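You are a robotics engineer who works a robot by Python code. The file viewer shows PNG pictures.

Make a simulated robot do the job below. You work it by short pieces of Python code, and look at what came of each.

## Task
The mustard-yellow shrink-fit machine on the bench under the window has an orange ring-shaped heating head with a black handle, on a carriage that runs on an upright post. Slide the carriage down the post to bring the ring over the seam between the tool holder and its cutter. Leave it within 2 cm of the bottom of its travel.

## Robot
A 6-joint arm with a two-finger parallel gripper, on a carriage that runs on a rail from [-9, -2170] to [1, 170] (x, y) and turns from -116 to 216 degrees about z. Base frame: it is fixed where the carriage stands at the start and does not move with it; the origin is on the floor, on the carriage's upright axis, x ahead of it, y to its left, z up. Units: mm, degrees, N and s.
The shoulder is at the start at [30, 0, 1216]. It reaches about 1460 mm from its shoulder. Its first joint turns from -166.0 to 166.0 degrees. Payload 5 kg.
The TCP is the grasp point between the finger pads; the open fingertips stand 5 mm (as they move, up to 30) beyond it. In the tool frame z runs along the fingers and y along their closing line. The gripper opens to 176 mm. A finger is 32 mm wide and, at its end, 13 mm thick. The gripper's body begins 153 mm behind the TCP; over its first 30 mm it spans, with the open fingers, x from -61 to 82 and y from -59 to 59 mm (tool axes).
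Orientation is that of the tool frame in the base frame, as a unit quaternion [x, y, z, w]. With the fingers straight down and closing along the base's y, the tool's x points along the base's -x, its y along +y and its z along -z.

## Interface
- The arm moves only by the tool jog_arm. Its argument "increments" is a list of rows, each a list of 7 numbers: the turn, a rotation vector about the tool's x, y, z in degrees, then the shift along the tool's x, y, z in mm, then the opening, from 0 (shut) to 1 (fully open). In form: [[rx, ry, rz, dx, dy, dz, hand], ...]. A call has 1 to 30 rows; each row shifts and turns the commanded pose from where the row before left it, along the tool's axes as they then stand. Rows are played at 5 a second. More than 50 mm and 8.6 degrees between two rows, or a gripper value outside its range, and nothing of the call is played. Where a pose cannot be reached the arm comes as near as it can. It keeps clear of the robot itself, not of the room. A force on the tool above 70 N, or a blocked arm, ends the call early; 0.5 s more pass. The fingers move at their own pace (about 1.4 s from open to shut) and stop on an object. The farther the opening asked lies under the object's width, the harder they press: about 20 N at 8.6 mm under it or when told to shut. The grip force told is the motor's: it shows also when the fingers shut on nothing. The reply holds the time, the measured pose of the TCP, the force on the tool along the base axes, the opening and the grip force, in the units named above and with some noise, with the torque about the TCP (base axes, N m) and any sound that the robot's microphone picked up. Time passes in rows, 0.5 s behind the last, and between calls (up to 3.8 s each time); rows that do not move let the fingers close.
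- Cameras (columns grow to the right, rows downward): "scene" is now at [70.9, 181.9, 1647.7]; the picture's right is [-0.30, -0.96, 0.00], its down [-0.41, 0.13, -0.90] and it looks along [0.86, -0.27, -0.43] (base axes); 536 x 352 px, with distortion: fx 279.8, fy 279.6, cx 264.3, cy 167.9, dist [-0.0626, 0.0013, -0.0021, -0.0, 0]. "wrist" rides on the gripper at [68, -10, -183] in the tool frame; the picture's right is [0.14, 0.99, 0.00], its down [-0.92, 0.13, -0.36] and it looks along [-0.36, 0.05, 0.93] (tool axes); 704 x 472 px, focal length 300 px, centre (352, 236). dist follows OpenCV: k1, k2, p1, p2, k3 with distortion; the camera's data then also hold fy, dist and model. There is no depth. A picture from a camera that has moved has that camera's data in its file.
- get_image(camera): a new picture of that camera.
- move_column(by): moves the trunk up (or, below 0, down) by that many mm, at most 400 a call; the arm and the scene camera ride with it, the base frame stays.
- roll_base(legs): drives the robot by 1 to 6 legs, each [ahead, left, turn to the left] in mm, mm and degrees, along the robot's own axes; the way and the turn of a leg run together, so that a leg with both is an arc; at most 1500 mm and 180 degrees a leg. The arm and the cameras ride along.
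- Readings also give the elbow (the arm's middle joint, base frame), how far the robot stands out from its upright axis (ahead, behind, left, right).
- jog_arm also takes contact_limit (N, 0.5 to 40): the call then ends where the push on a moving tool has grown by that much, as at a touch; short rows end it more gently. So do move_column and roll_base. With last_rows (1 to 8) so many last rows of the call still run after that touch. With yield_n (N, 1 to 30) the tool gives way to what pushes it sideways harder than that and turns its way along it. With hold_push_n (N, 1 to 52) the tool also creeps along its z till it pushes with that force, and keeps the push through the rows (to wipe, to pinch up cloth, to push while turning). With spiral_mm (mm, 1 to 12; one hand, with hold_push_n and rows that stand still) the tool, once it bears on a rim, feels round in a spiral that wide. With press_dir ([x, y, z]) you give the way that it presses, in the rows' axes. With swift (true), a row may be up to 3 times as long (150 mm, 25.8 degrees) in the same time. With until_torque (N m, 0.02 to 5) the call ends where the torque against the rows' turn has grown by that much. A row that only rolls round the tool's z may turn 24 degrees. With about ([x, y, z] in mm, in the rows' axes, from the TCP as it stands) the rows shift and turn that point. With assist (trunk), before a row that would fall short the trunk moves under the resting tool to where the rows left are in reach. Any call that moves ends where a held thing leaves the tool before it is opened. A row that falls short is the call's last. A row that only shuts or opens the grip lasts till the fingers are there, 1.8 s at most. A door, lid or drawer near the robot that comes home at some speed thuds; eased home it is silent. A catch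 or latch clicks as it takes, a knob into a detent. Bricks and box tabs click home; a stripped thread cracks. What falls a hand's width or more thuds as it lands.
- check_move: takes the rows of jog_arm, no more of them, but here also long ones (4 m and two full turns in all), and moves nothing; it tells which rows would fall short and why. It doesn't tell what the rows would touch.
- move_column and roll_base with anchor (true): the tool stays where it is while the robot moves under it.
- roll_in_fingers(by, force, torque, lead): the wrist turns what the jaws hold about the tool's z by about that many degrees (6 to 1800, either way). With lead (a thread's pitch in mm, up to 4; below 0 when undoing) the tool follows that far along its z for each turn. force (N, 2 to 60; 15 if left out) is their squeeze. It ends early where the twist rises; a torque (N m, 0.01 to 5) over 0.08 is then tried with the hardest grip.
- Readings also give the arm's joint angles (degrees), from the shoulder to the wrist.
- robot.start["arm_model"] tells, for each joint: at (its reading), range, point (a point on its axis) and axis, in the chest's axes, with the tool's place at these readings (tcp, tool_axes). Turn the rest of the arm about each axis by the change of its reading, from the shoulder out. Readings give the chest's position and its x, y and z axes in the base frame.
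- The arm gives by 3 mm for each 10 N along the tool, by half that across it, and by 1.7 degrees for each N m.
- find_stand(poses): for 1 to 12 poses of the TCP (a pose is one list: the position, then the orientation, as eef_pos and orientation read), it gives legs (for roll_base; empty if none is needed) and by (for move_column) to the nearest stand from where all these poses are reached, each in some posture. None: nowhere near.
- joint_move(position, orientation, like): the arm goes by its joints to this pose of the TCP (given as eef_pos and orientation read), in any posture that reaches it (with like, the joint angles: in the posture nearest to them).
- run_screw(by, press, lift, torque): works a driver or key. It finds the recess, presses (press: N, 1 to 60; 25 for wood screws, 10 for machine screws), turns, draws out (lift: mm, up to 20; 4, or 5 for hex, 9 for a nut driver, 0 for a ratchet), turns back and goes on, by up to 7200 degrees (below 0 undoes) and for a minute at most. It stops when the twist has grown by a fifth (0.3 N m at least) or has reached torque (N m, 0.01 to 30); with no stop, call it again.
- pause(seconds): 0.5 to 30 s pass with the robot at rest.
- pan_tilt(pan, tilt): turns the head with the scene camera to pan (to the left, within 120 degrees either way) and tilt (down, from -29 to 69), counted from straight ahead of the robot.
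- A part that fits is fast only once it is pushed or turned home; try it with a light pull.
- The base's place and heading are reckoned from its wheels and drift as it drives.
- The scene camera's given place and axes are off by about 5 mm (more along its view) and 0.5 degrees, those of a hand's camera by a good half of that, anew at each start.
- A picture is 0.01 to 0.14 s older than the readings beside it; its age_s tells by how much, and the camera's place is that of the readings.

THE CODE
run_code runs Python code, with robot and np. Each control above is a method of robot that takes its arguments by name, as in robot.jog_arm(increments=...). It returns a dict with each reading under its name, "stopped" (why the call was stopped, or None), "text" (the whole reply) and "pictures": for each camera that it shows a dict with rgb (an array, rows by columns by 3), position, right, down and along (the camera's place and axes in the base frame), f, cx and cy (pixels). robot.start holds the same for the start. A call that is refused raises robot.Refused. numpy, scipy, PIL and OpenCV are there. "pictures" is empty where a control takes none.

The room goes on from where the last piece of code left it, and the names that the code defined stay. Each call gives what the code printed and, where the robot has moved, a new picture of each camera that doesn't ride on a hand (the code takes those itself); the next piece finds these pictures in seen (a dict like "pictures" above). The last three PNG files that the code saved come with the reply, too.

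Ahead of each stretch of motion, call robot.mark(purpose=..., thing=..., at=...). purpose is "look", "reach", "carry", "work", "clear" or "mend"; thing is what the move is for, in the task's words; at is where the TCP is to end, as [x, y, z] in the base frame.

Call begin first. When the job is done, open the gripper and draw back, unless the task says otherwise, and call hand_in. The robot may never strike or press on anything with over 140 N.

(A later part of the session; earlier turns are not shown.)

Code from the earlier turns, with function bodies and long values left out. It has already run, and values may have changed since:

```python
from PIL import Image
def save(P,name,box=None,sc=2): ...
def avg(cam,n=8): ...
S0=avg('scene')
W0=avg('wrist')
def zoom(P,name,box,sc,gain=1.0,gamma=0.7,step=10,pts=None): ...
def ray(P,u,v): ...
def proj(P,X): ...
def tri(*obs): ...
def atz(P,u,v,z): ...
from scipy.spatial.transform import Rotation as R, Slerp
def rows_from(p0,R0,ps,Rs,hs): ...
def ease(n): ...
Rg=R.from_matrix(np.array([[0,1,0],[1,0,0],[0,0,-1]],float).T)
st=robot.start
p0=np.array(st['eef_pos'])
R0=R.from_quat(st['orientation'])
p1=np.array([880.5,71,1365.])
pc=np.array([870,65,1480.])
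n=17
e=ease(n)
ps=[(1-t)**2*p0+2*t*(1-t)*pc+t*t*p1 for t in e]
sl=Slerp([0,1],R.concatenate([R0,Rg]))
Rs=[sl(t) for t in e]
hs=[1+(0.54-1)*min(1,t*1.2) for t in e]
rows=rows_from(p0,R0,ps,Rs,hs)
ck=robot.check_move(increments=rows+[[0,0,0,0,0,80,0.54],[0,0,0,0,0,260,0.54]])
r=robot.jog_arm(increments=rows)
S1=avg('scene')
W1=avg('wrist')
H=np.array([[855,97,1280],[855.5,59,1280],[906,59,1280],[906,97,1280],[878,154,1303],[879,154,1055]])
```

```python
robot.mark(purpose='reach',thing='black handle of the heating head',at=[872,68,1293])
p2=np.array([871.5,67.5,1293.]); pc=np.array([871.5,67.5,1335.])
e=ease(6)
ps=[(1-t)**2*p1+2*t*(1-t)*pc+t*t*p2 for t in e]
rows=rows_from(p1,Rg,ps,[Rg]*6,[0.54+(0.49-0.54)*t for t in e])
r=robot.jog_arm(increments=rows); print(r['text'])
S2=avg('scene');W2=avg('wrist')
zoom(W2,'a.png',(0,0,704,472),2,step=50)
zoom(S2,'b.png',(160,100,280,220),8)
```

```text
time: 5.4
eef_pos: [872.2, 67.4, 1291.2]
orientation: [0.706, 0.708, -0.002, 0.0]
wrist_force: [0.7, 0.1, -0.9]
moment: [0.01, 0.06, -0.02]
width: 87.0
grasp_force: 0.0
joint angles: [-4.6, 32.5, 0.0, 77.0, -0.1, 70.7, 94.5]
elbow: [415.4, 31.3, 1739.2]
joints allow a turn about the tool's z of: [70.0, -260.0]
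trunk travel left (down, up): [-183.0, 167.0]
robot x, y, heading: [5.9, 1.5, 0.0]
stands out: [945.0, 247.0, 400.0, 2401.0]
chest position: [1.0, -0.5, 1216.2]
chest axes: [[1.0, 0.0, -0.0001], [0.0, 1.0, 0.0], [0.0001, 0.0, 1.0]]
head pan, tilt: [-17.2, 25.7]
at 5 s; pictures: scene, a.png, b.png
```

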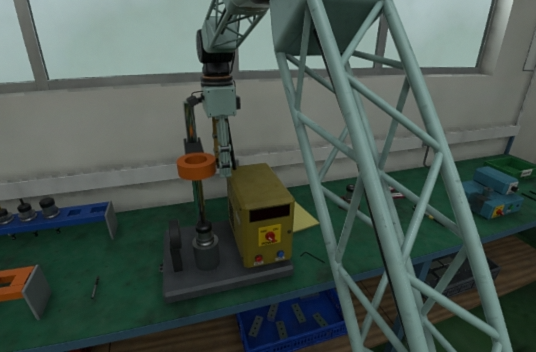

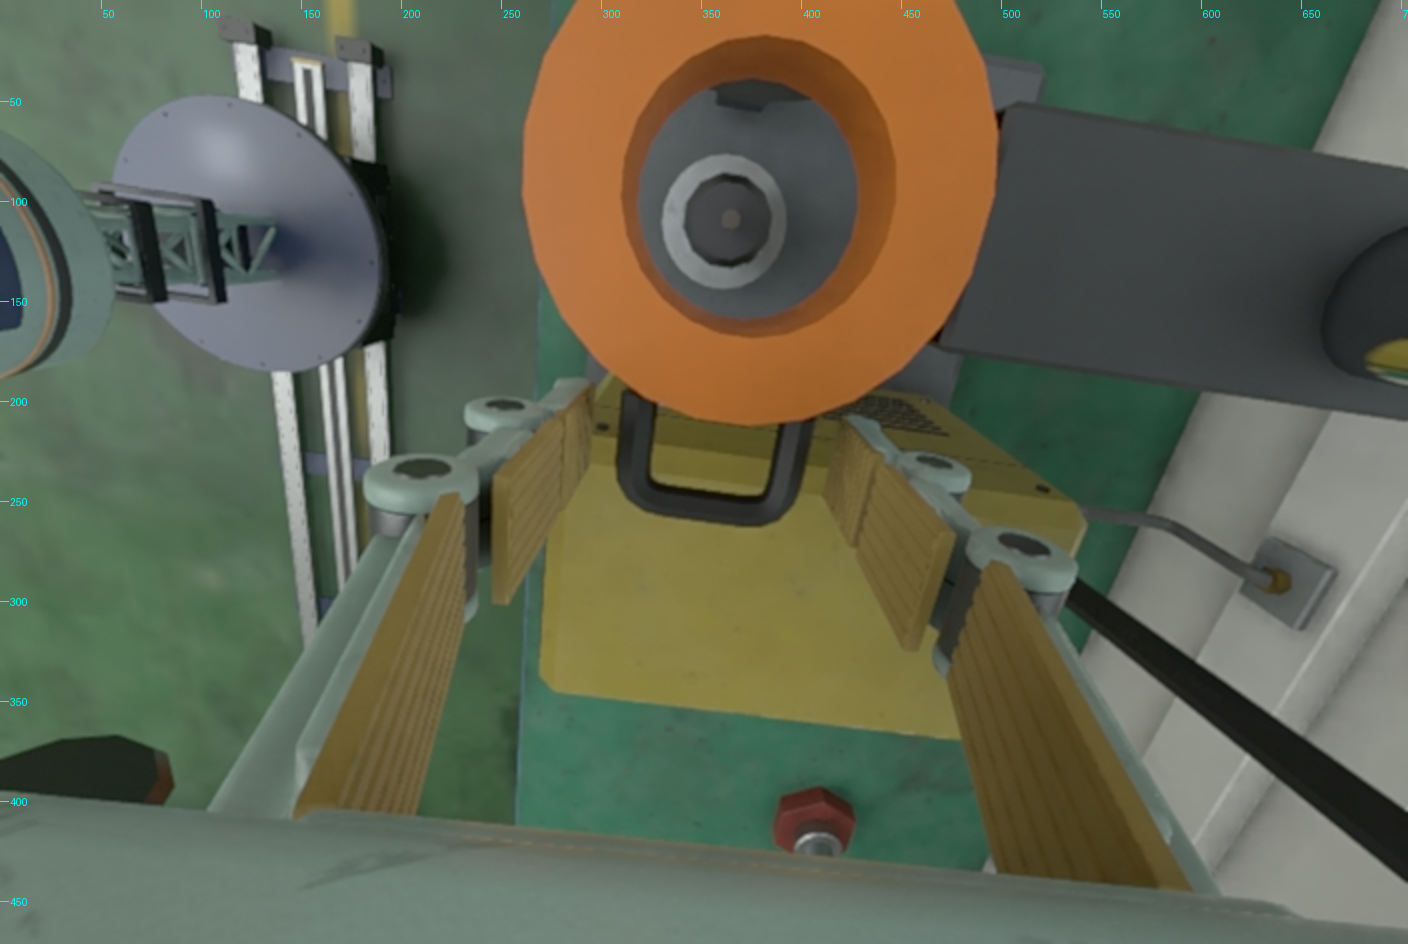

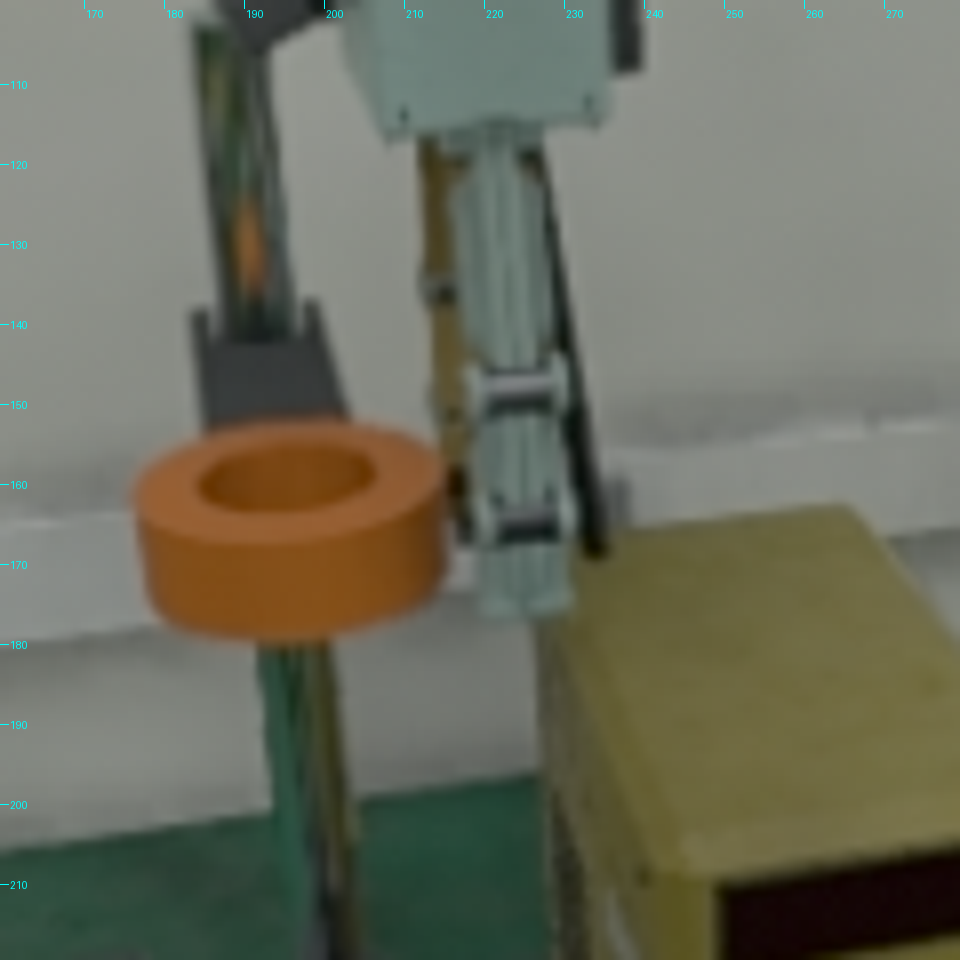

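```python
print([atz(W2,*uv,1287) for uv in [(308.5,215),(403,228),(355,259.5)]])
r=robot.jog_arm(increments=[[0,0,0,0,0,0,0.0]]); print(r['text'])
rg=r
S3=avg('scene');W3=avg('wrist')
zoom(W3,'a.png',(200,100,520,340),4,step=20)
```

```text
[array([ 841.1,   75.7, 1287. ]), array([ 903.6,   75.6, 1287. ]), array([ 875.6,   48.3, 1287. ])]
time: 6.6
eef_pos: [869.5, 67.8, 1292.4]
orientation: [0.706, 0.708, -0.003, -0.001]
wrist_force: [-1.5, 0.5, 0.3]
mean force: [-2.48, -0.19, 0.92]
moment: [-0.04, 0.52, 0.12]
width: 60.7
grasp_force: 19.9
joint angles: [-4.6, 32.5, 0.0, 77.0, -0.1, 70.8, 94.5]
elbow: [414.5, 30.2, 1740.9]
joints allow a turn about the tool's z of: [70.0, -260.0]
trunk travel left (down, up): [-183.0, 167.0]
robot x, y, heading: [5.9, 1.5, 0.0]
stands out: [931.0, 247.0, 400.0, 2401.0]
chest position: [0.7, -0.5, 1216.2]
chest axes: [[1.0, 0.0001, 0.0002], [-0.0001, 1.0, 0.0], [-0.0002, 0.0, 1.0]]
head pan, tilt: [-17.2, 25.7]
at 7 s; pictures: scene, a.png
```

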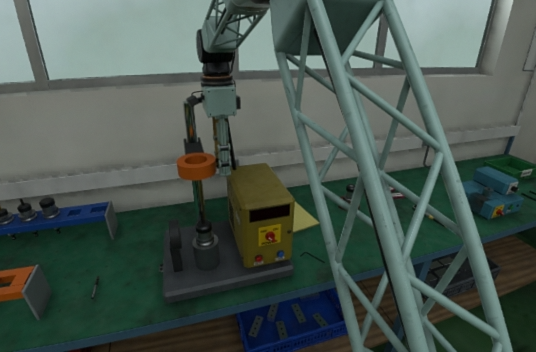

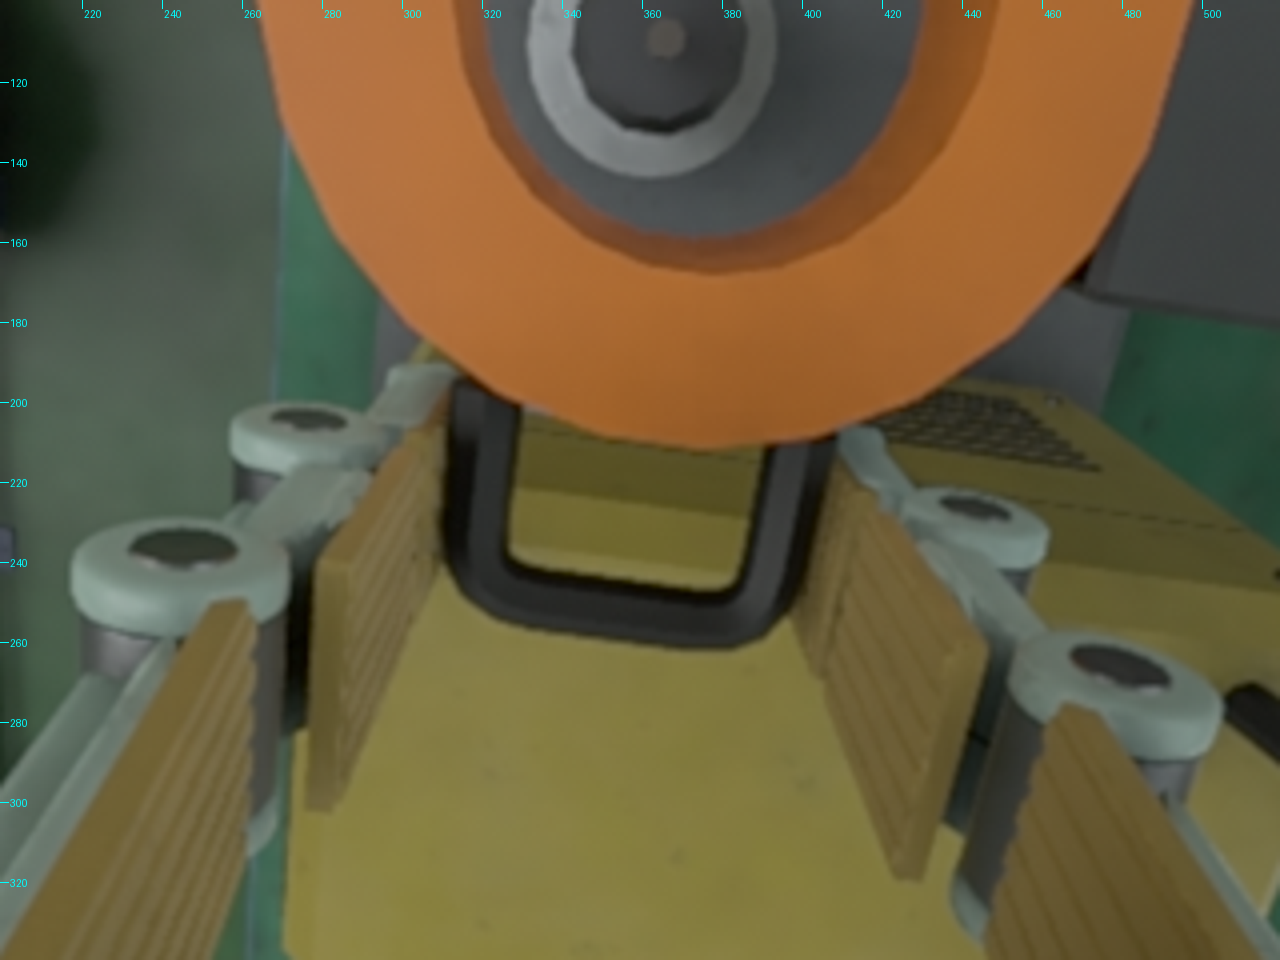

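```python
robot.mark(purpose='work',thing='carriage with the heating head, by its black handle',at=[870,68,1065])
rows=[[0,0,0,0,0,5,0.0] for _ in range(24)]
r=robot.jog_arm(increments=rows,contact_limit=30); print(r['stopped']); print(r['text'])
S4=avg('scene');W4=avg('wrist')
zoom(W4,'a.png',(200,100,520,340),4,step=20)
zoom(S4,'b.png',(150,130,300,280),7)
```

```text
None
time: 11.8
eef_pos: [868.7, 67.8, 1175.7]
orientation: [0.706, 0.708, -0.003, -0.001]
wrist_force: [-6.0, 0.9, 4.0]
moment: [0.12, -0.05, 0.32]
width: 60.7
grasp_force: 19.8
joint angles: [-4.6, 36.2, 0.0, 85.0, -0.1, 59.2, 94.5]
elbow: [449.5, 36.0, 1713.4]
joints allow a turn about the tool's z of: [70.0, -260.0]
trunk travel left (down, up): [-183.0, 167.0]
robot x, y, heading: [5.9, 1.5, 0.0]
stands out: [931.0, 247.0, 400.0, 2401.0]
chest position: [0.5, -0.5, 1216.2]
chest axes: [[1.0, 0.0, 0.0004], [0.0, 1.0, 0.0], [-0.0004, 0.0, 1.0]]
head pan, tilt: [-17.2, 25.7]
at 12 s; pictures: scene, a.png, b.png
```

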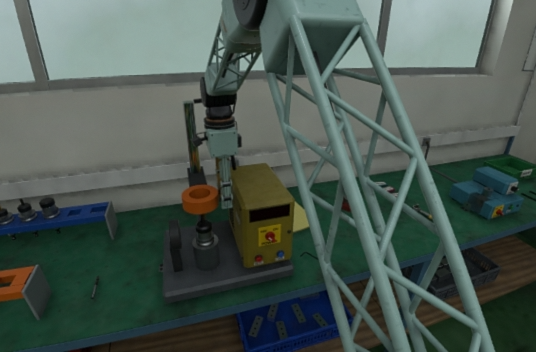

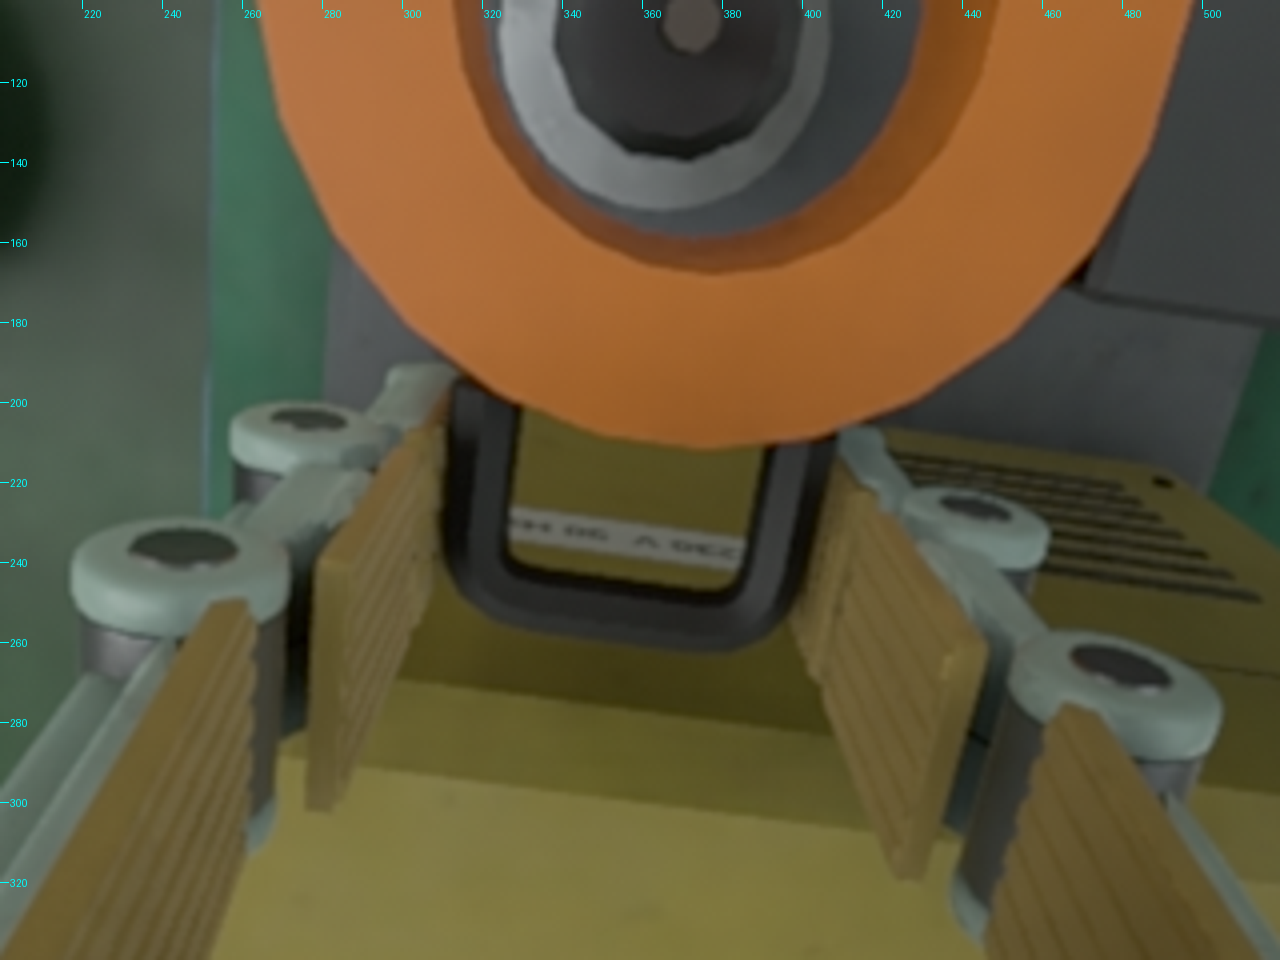

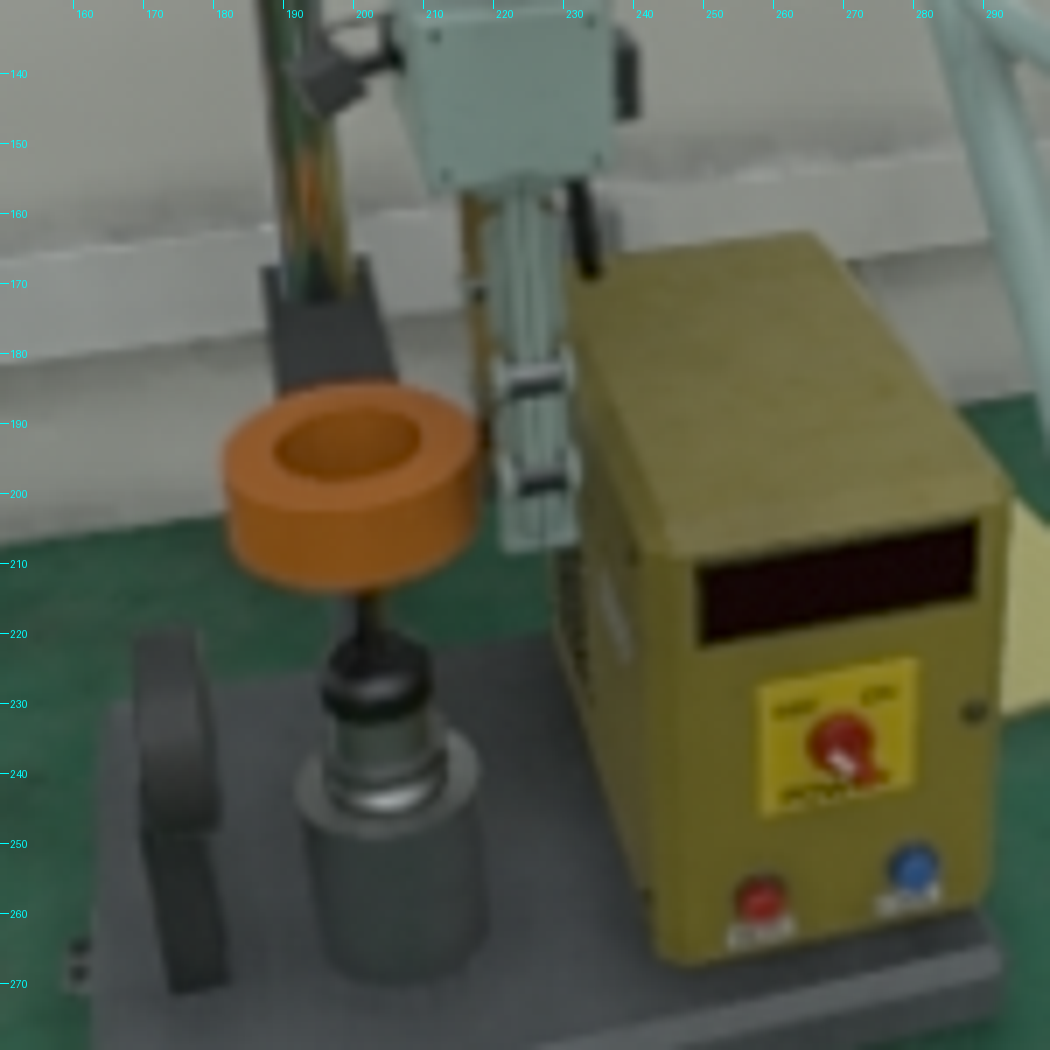

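```python
rows=[[0,0,0,0,-0.07,5,0.0] for _ in range(28)]
r=robot.jog_arm(increments=rows,contact_limit=12); print(r['stopped']); print(r['text'])
S5=avg('scene');W5=avg('wrist')
zoom(W5,'a.png',(0,0,704,472),2,step=50)
zoom(S5,'b.png',(150,130,300,280),7)
```

```text
stopped in row 19: the force on the tool changed by as much as was asked; the commanded pose now lies on the row's line, as far along as the tool got
time: 16.0
eef_pos: [869.5, 67.6, 1092.7]
orientation: [0.706, 0.708, -0.003, -0.002]
wrist_force: [1.6, -0.4, -0.9]
moment: [0.11, -0.7, 0.06]
width: 60.7
grasp_force: 19.7
joint angles: [-4.6, 39.8, 0.0, 89.1, -0.1, 51.4, 94.6]
elbow: [477.9, 35.8, 1687.8]
joints allow a turn about the tool's z of: [70.0, -260.0]
trunk travel left (down, up): [-183.0, 167.0]
robot x, y, heading: [5.9, 1.5, 0.0]
stands out: [931.0, 247.0, 400.0, 2401.0]
chest position: [0.9, -0.5, 1216.1]
chest axes: [[1.0, 0.0001, 0.0], [-0.0001, 1.0, 0.0], [0.0, 0.0, 1.0]]
head pan, tilt: [-17.2, 25.7]
stopped in row 19: the force on the tool changed by as much as was asked; the commanded pose now lies on the row's line, as far along as the tool got
at 16 s; pictures: scene, a.png, b.png
```

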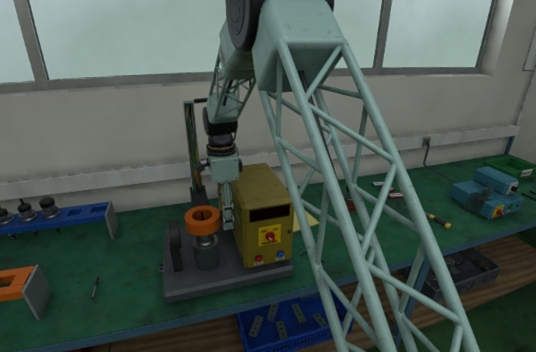

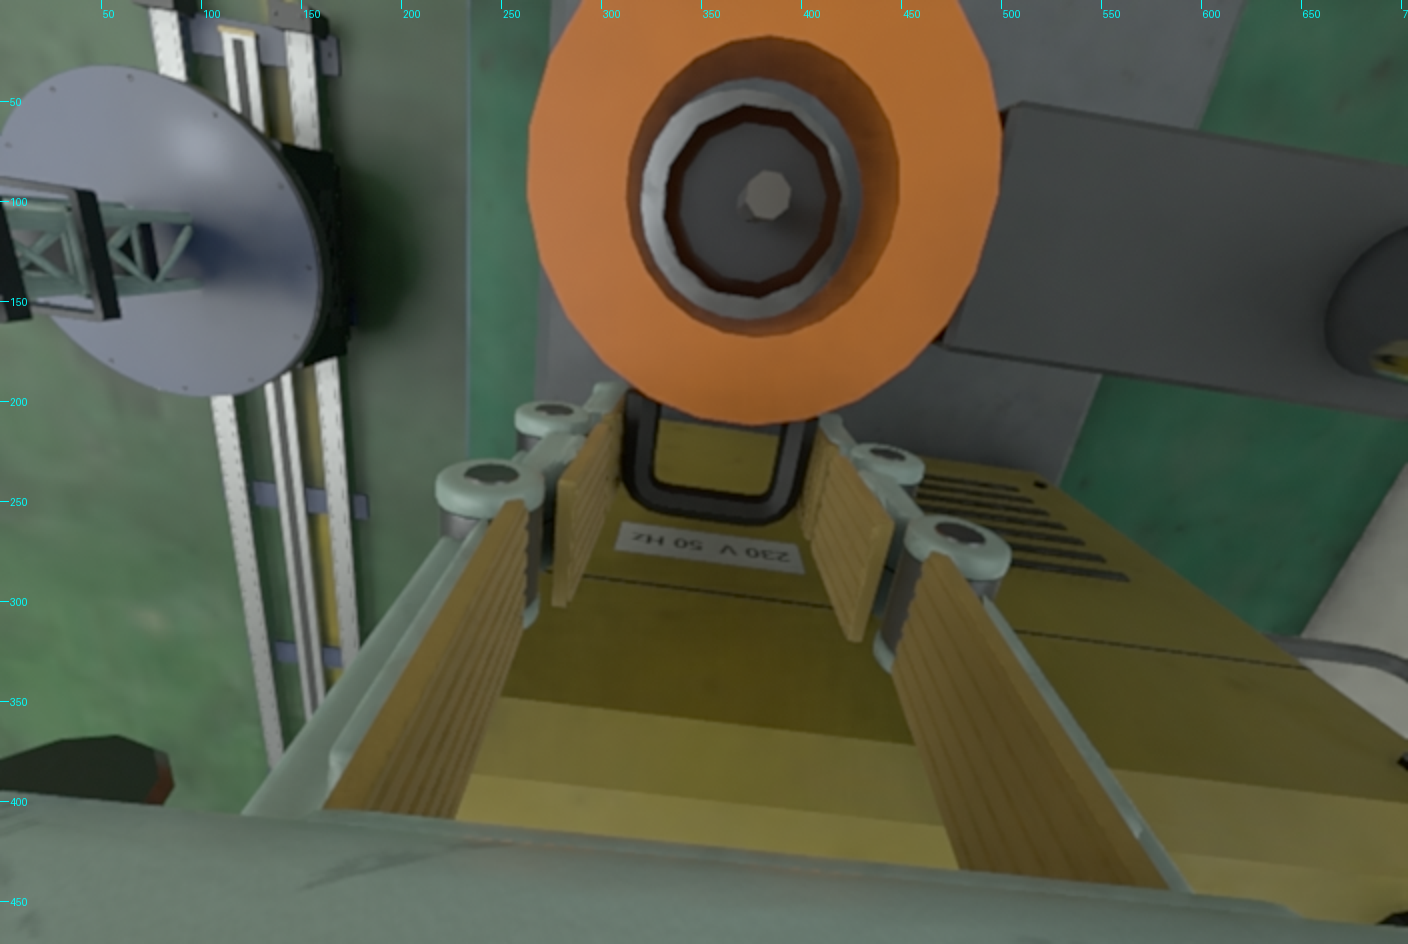

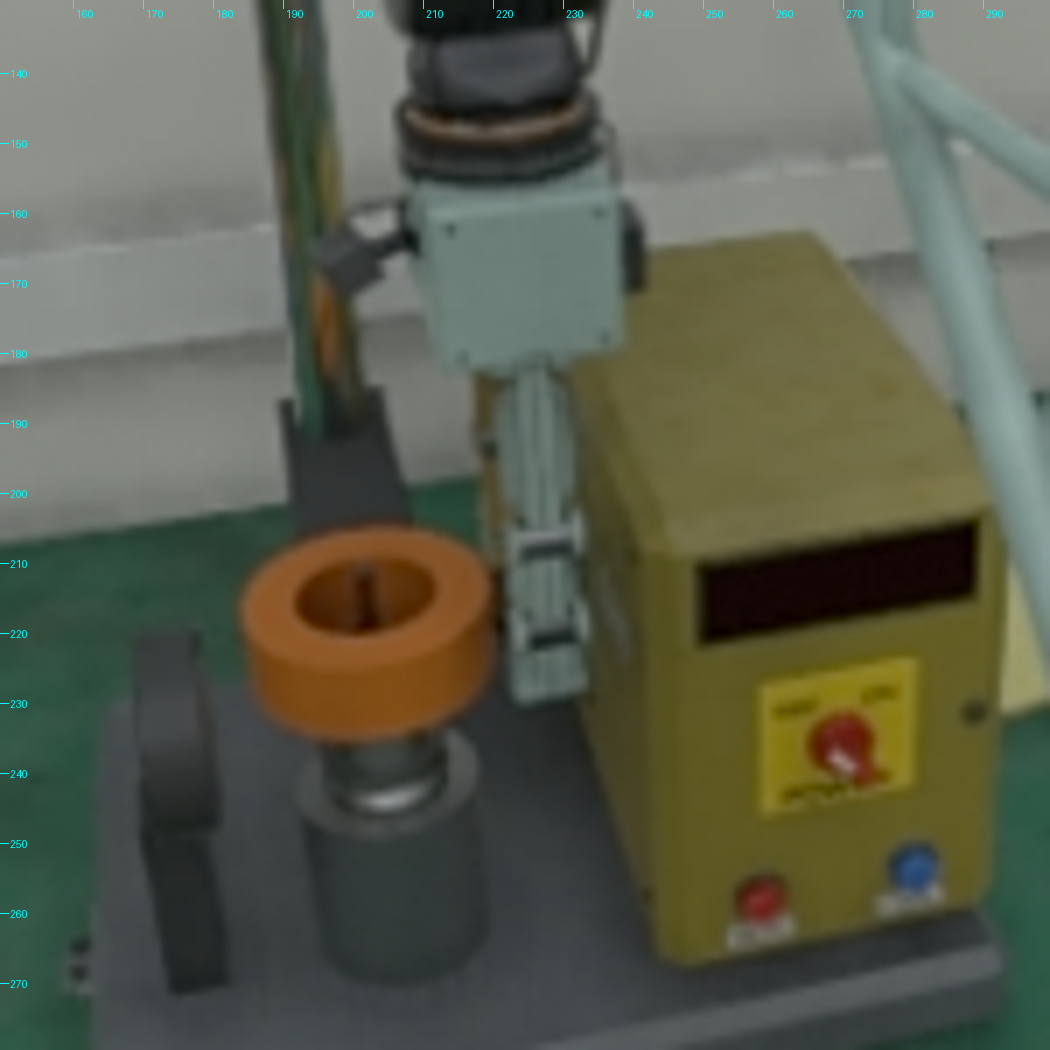

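```python
th=np.linspace(0,2*np.pi,24,endpoint=False)
def circ(c,rad): return np.stack([c[0]+rad*np.cos(th),c[1]+rad*np.sin(th),c[2]+0*th],1)
# holder's flat top: width along the picture's row in two hand pictures
def wid(P,a,b,z): return np.linalg.norm(atz(P,*a,z)-atz(P,*b,z))
zoom(W2,'a.png',(310,50,430,170),8); zoom(W5,'b.png',(300,10,460,180),6)
for z in (1040,1050,1060,1070,1080):
    print(z,wid(W2,(341.3,110),(385.5,110),z),wid(W5,(332,100),(420.5,100),z))
print('ring inner top',wid(W5,(313.5,95),(449.5,95),1107))
for z in (1055,1060,1065,1070): print(z,wid(W5,(320,100),(430.5,100),z))
zoom(S5,'c.png',(170,190,240,260),12,pts=proj(S5,np.vstack([circ([877,153.5,1103],60),circ([877,153.5,1060],60),[[879,154,1055]]])))
```

```text
1040 58.78885948885218 63.031500061477175
1050 57.473646134554556 60.40107614935345
1060 56.059432747754414 57.671656816845505
1070 54.85736049063968 54.942242400542746
1080 53.42901833273748 52.325901807804584
ring inner top 68.88635568819119
1055 73.73710056681101
1060 72.02589812005118
1065 70.39957386234657
1070 68.5893577750951
at 16 s; pictures: a.png, b.png, c.png
```

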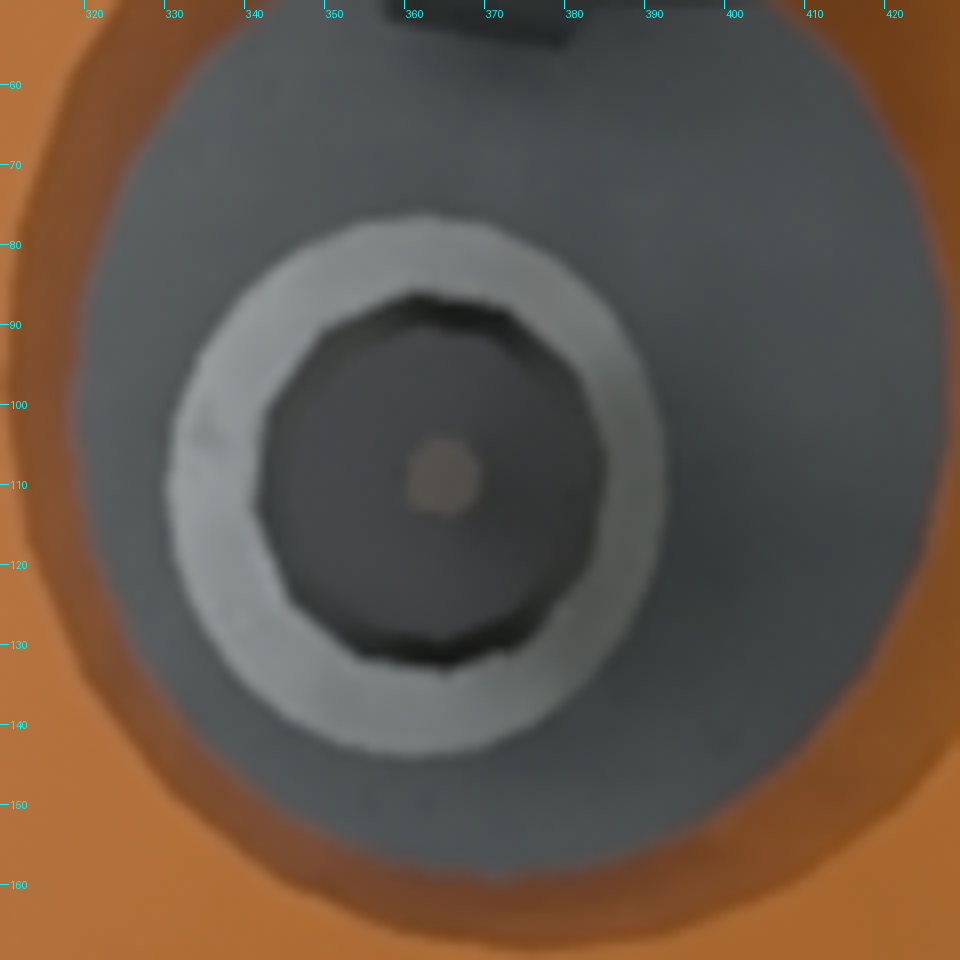

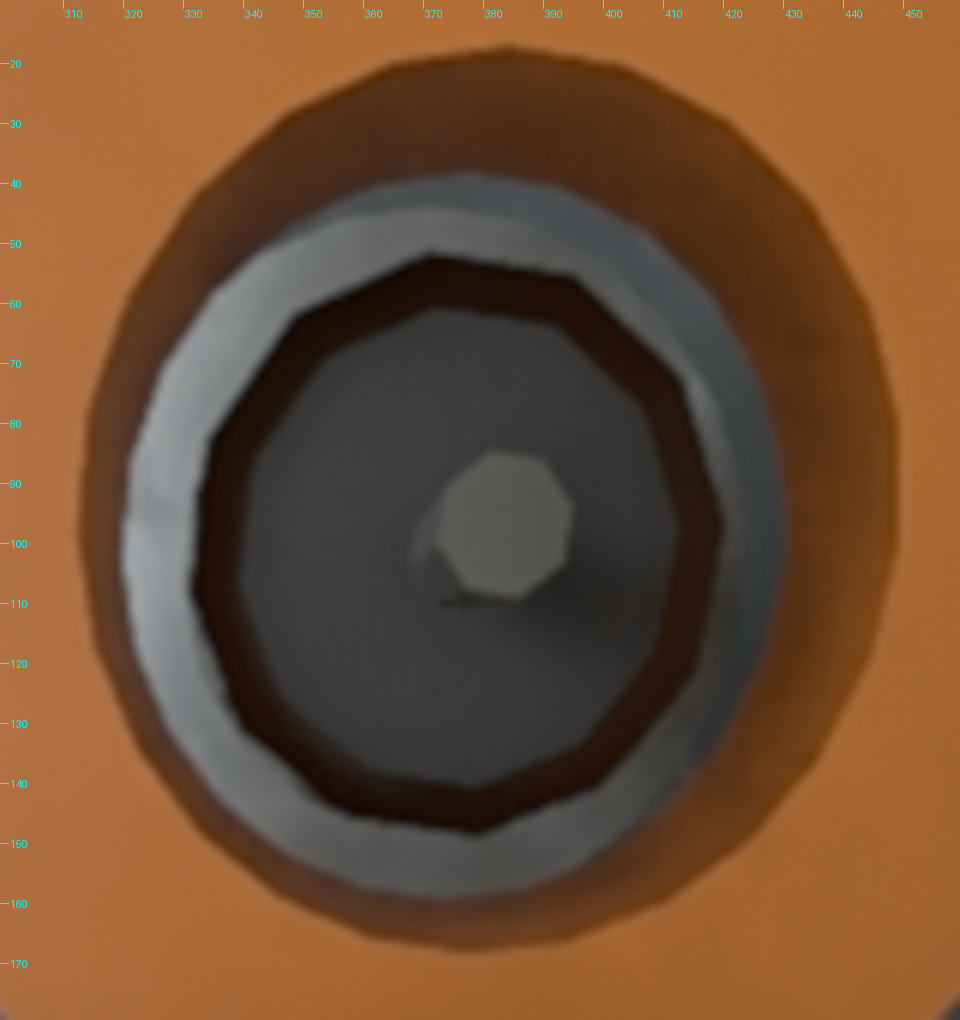

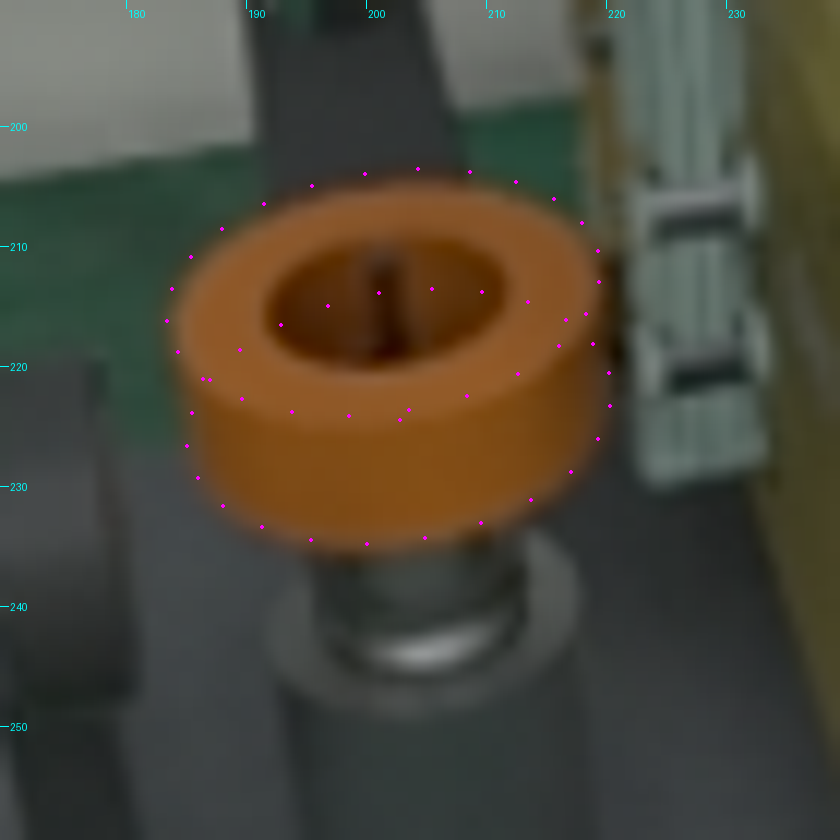

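```python
robot.mark(purpose='work',thing='carriage with the heating head, pressed home on its bottom stop',at=[870,68,1092])
rows=[[0,0,0,0,0,2.0,0.0] for _ in range(10)]
r=robot.jog_arm(increments=rows,contact_limit=24); print(r['text'])
W6=avg('wrist')
zoom(W6,'a.png',(0,0,704,472),2,step=50)
```

```text
time: 18.1
eef_pos: [870.8, 67.7, 1088.4]
orientation: [0.708, 0.706, 0.005, -0.002]
wrist_force: [-2.0, -1.4, 1.1]
moment: [0.09, -0.46, -0.04]
width: 60.4
grasp_force: 19.0
joint angles: [-4.4, 39.8, 0.0, 89.7, 0.6, 50.3, 94.2]
elbow: [478.8, 35.0, 1687.9]
joints allow a turn about the tool's z of: [70.0, -260.0]
trunk travel left (down, up): [-183.0, 167.0]
robot x, y, heading: [5.9, 1.5, 0.0]
stands out: [929.0, 247.0, 400.0, 2401.0]
chest position: [0.8, -0.5, 1216.1]
chest axes: [[1.0, 0.0, 0.0001], [0.0, 1.0, 0.0], [-0.0001, 0.0, 1.0]]
head pan, tilt: [-17.2, 25.7]
stopped in row 8: the force on the tool changed by as much as was asked; the commanded pose now lies on the row's line, as far along as the tool got
at 18 s; pictures: scene, a.png
```

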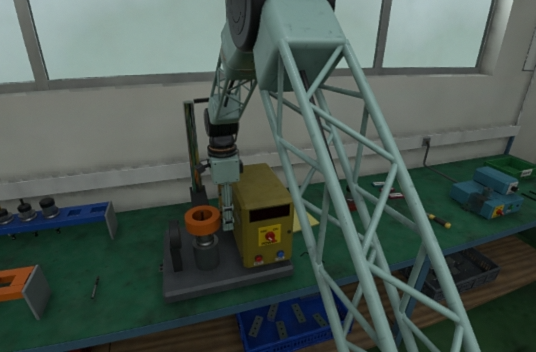

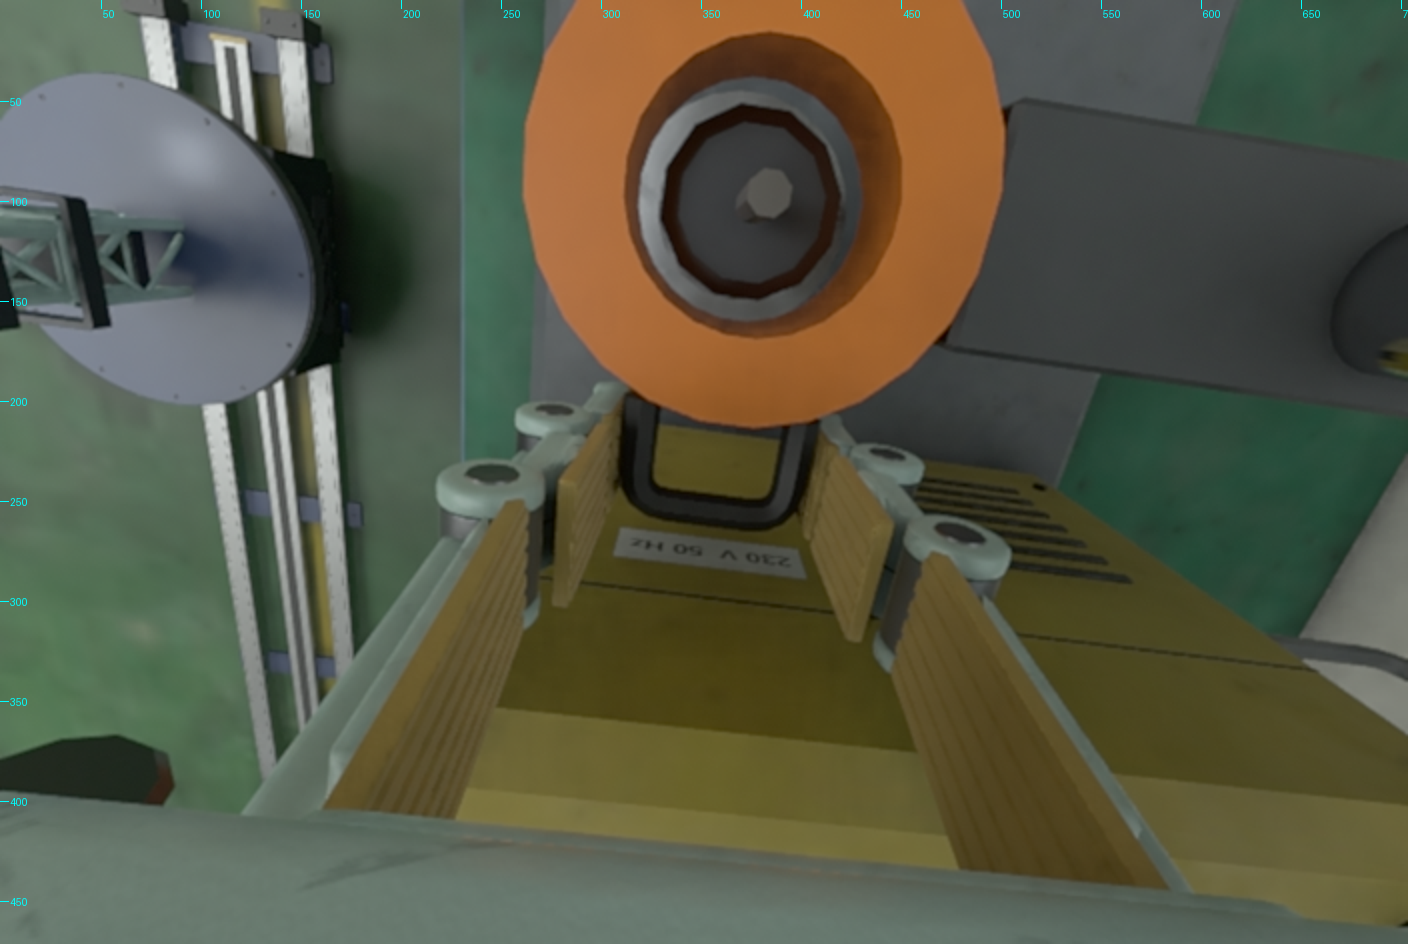

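```python
p=np.array(r['eef_pos']);Rc=R.from_quat(r['orientation'])
pe=np.array([790,67,1300.])
robot.mark(purpose='clear',thing='black handle of the heating head',at=pe.tolist())
c1=p+[0,-1,110]; c2=p+[0,-1,170]
e=ease(11)
ps=[(1-t)**3*p+3*t*(1-t)**2*c1+3*t*t*(1-t)*c2+t**3*pe for t in e]
rows=[[0,0,0,0,0,0,0.54]]+rows_from(p,Rc,ps,[Rc]*11,[0.54]*11)
r=robot.jog_arm(increments=rows); print(r['text'])
S7=avg('scene');W7=avg('wrist')
zoom(W7,'a.png',(0,0,704,472),2,step=50)
zoom(S7,'b.png',(170,190,240,260),12,pts=proj(S7,np.vstack([circ([877,153.5,1103],60),circ([877,153.5,1060],60),[[879,154,1055]]])))
d=np.abs(S7['rgb']-S0['rgb']).max(2)
Image.fromarray(np.clip(d*4,0,255).astype('uint8')).resize((1072,704)).save('c.png')
```

```text
time: 21.8
eef_pos: [788.6, 70.4, 1301.4]
orientation: [0.708, 0.706, 0.001, 0.002]
wrist_force: [0.2, -0.3, 0.4]
moment: [-0.04, 0.01, 0.0]
width: 95.4
grasp_force: 0.1
joint angles: [-5.3, 24.9, 0.0, 89.4, -0.1, 65.6, 95.4]
elbow: [344.0, 29.3, 1784.1]
joints allow a turn about the tool's z of: [70.0, -260.0]
trunk travel left (down, up): [-183.0, 167.0]
robot x, y, heading: [5.9, 1.5, 0.0]
stands out: [868.0, 247.0, 400.0, 2401.0]
chest position: [1.2, -0.4, 1216.2]
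chest axes: [[1.0, 0.0, -0.0003], [0.0, 1.0, -0.0001], [0.0003, 0.0001, 1.0]]
head pan, tilt: [-17.2, 25.7]
at 22 s; pictures: scene, a.png, b.png, c.png
```

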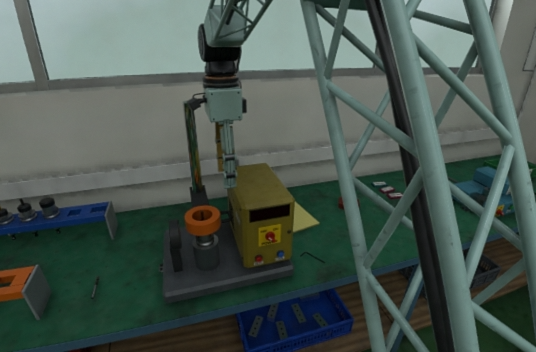

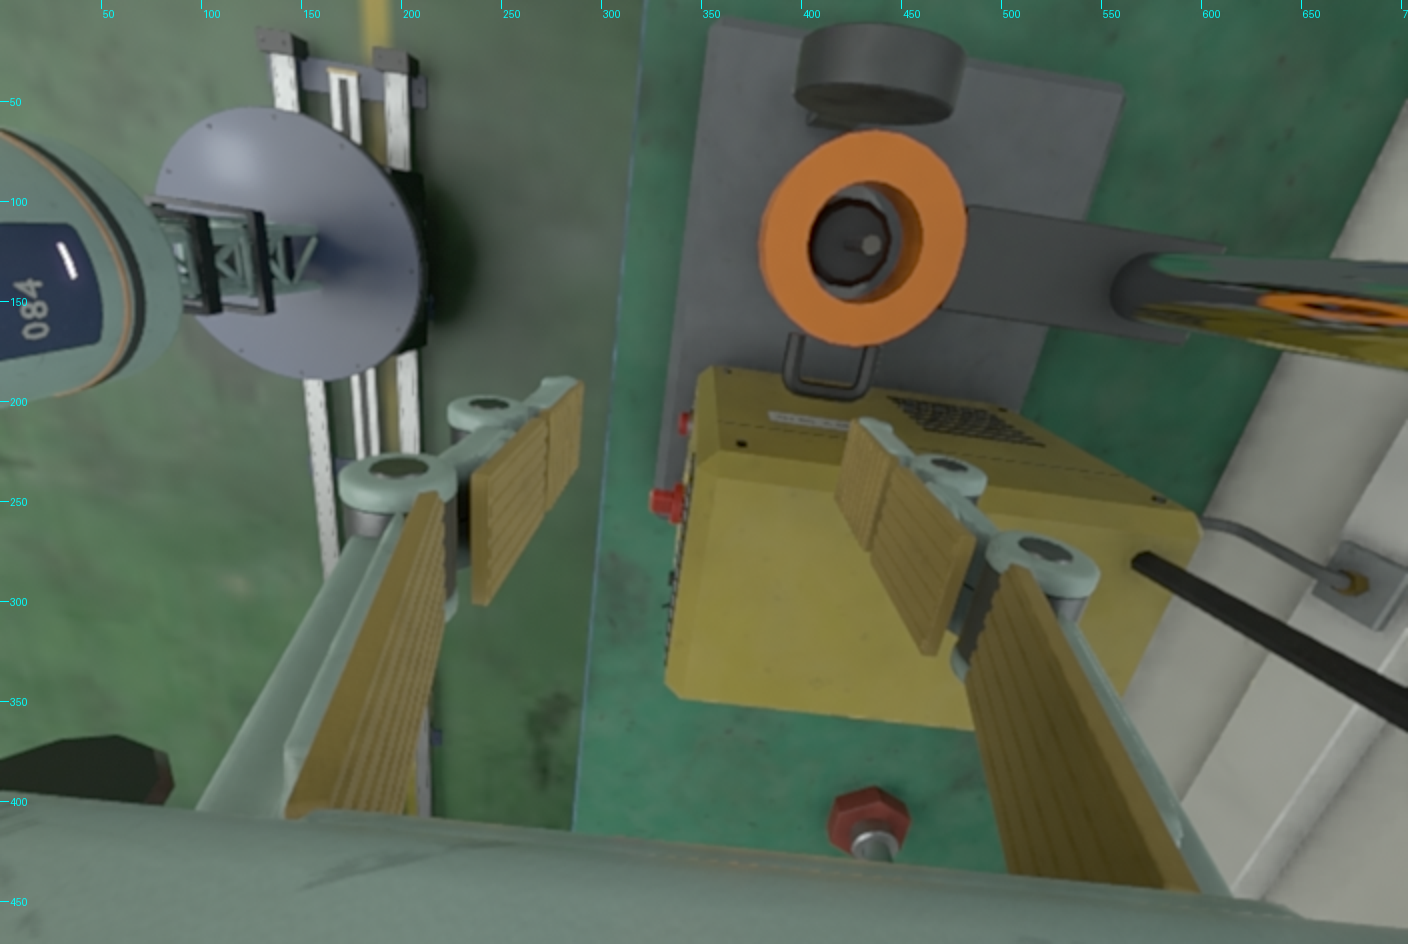

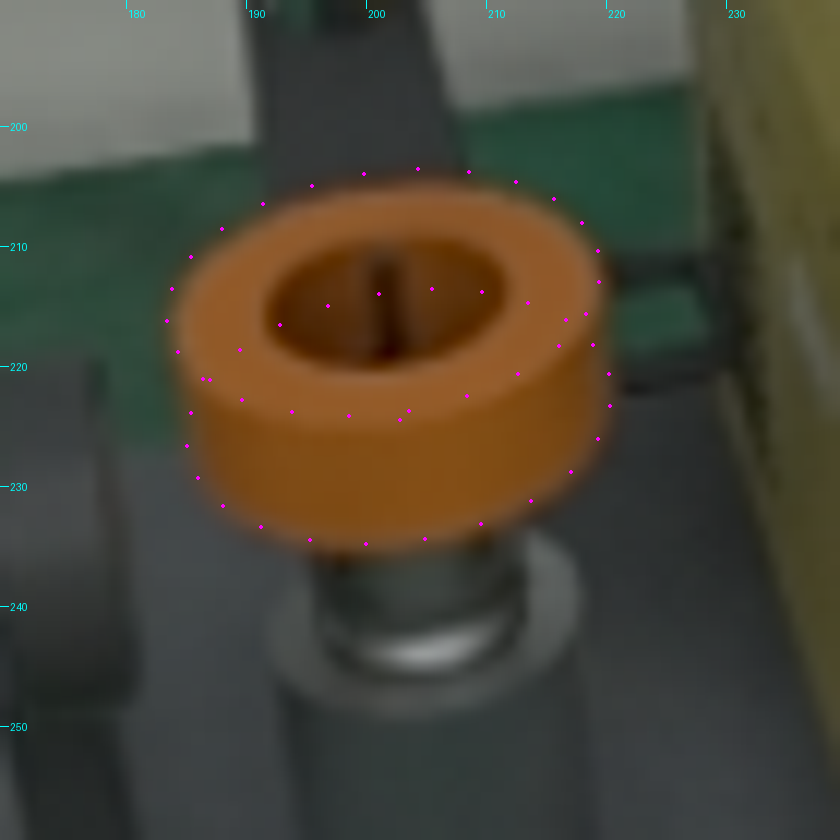

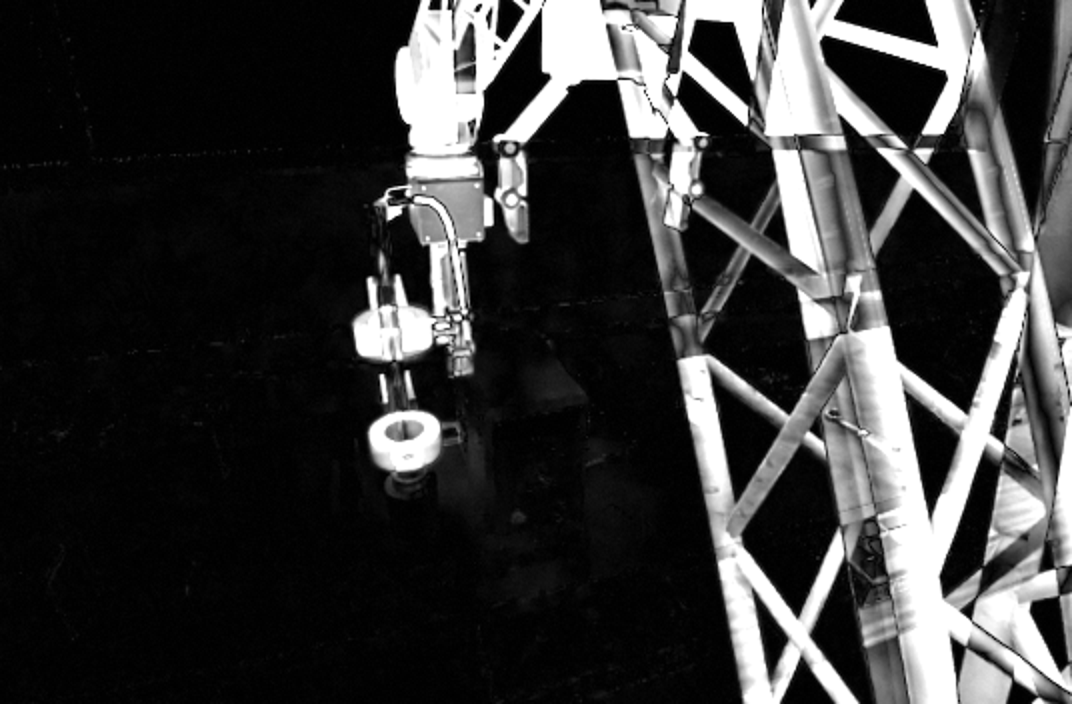

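Request:
hand_in()

```text
Handed in.
```

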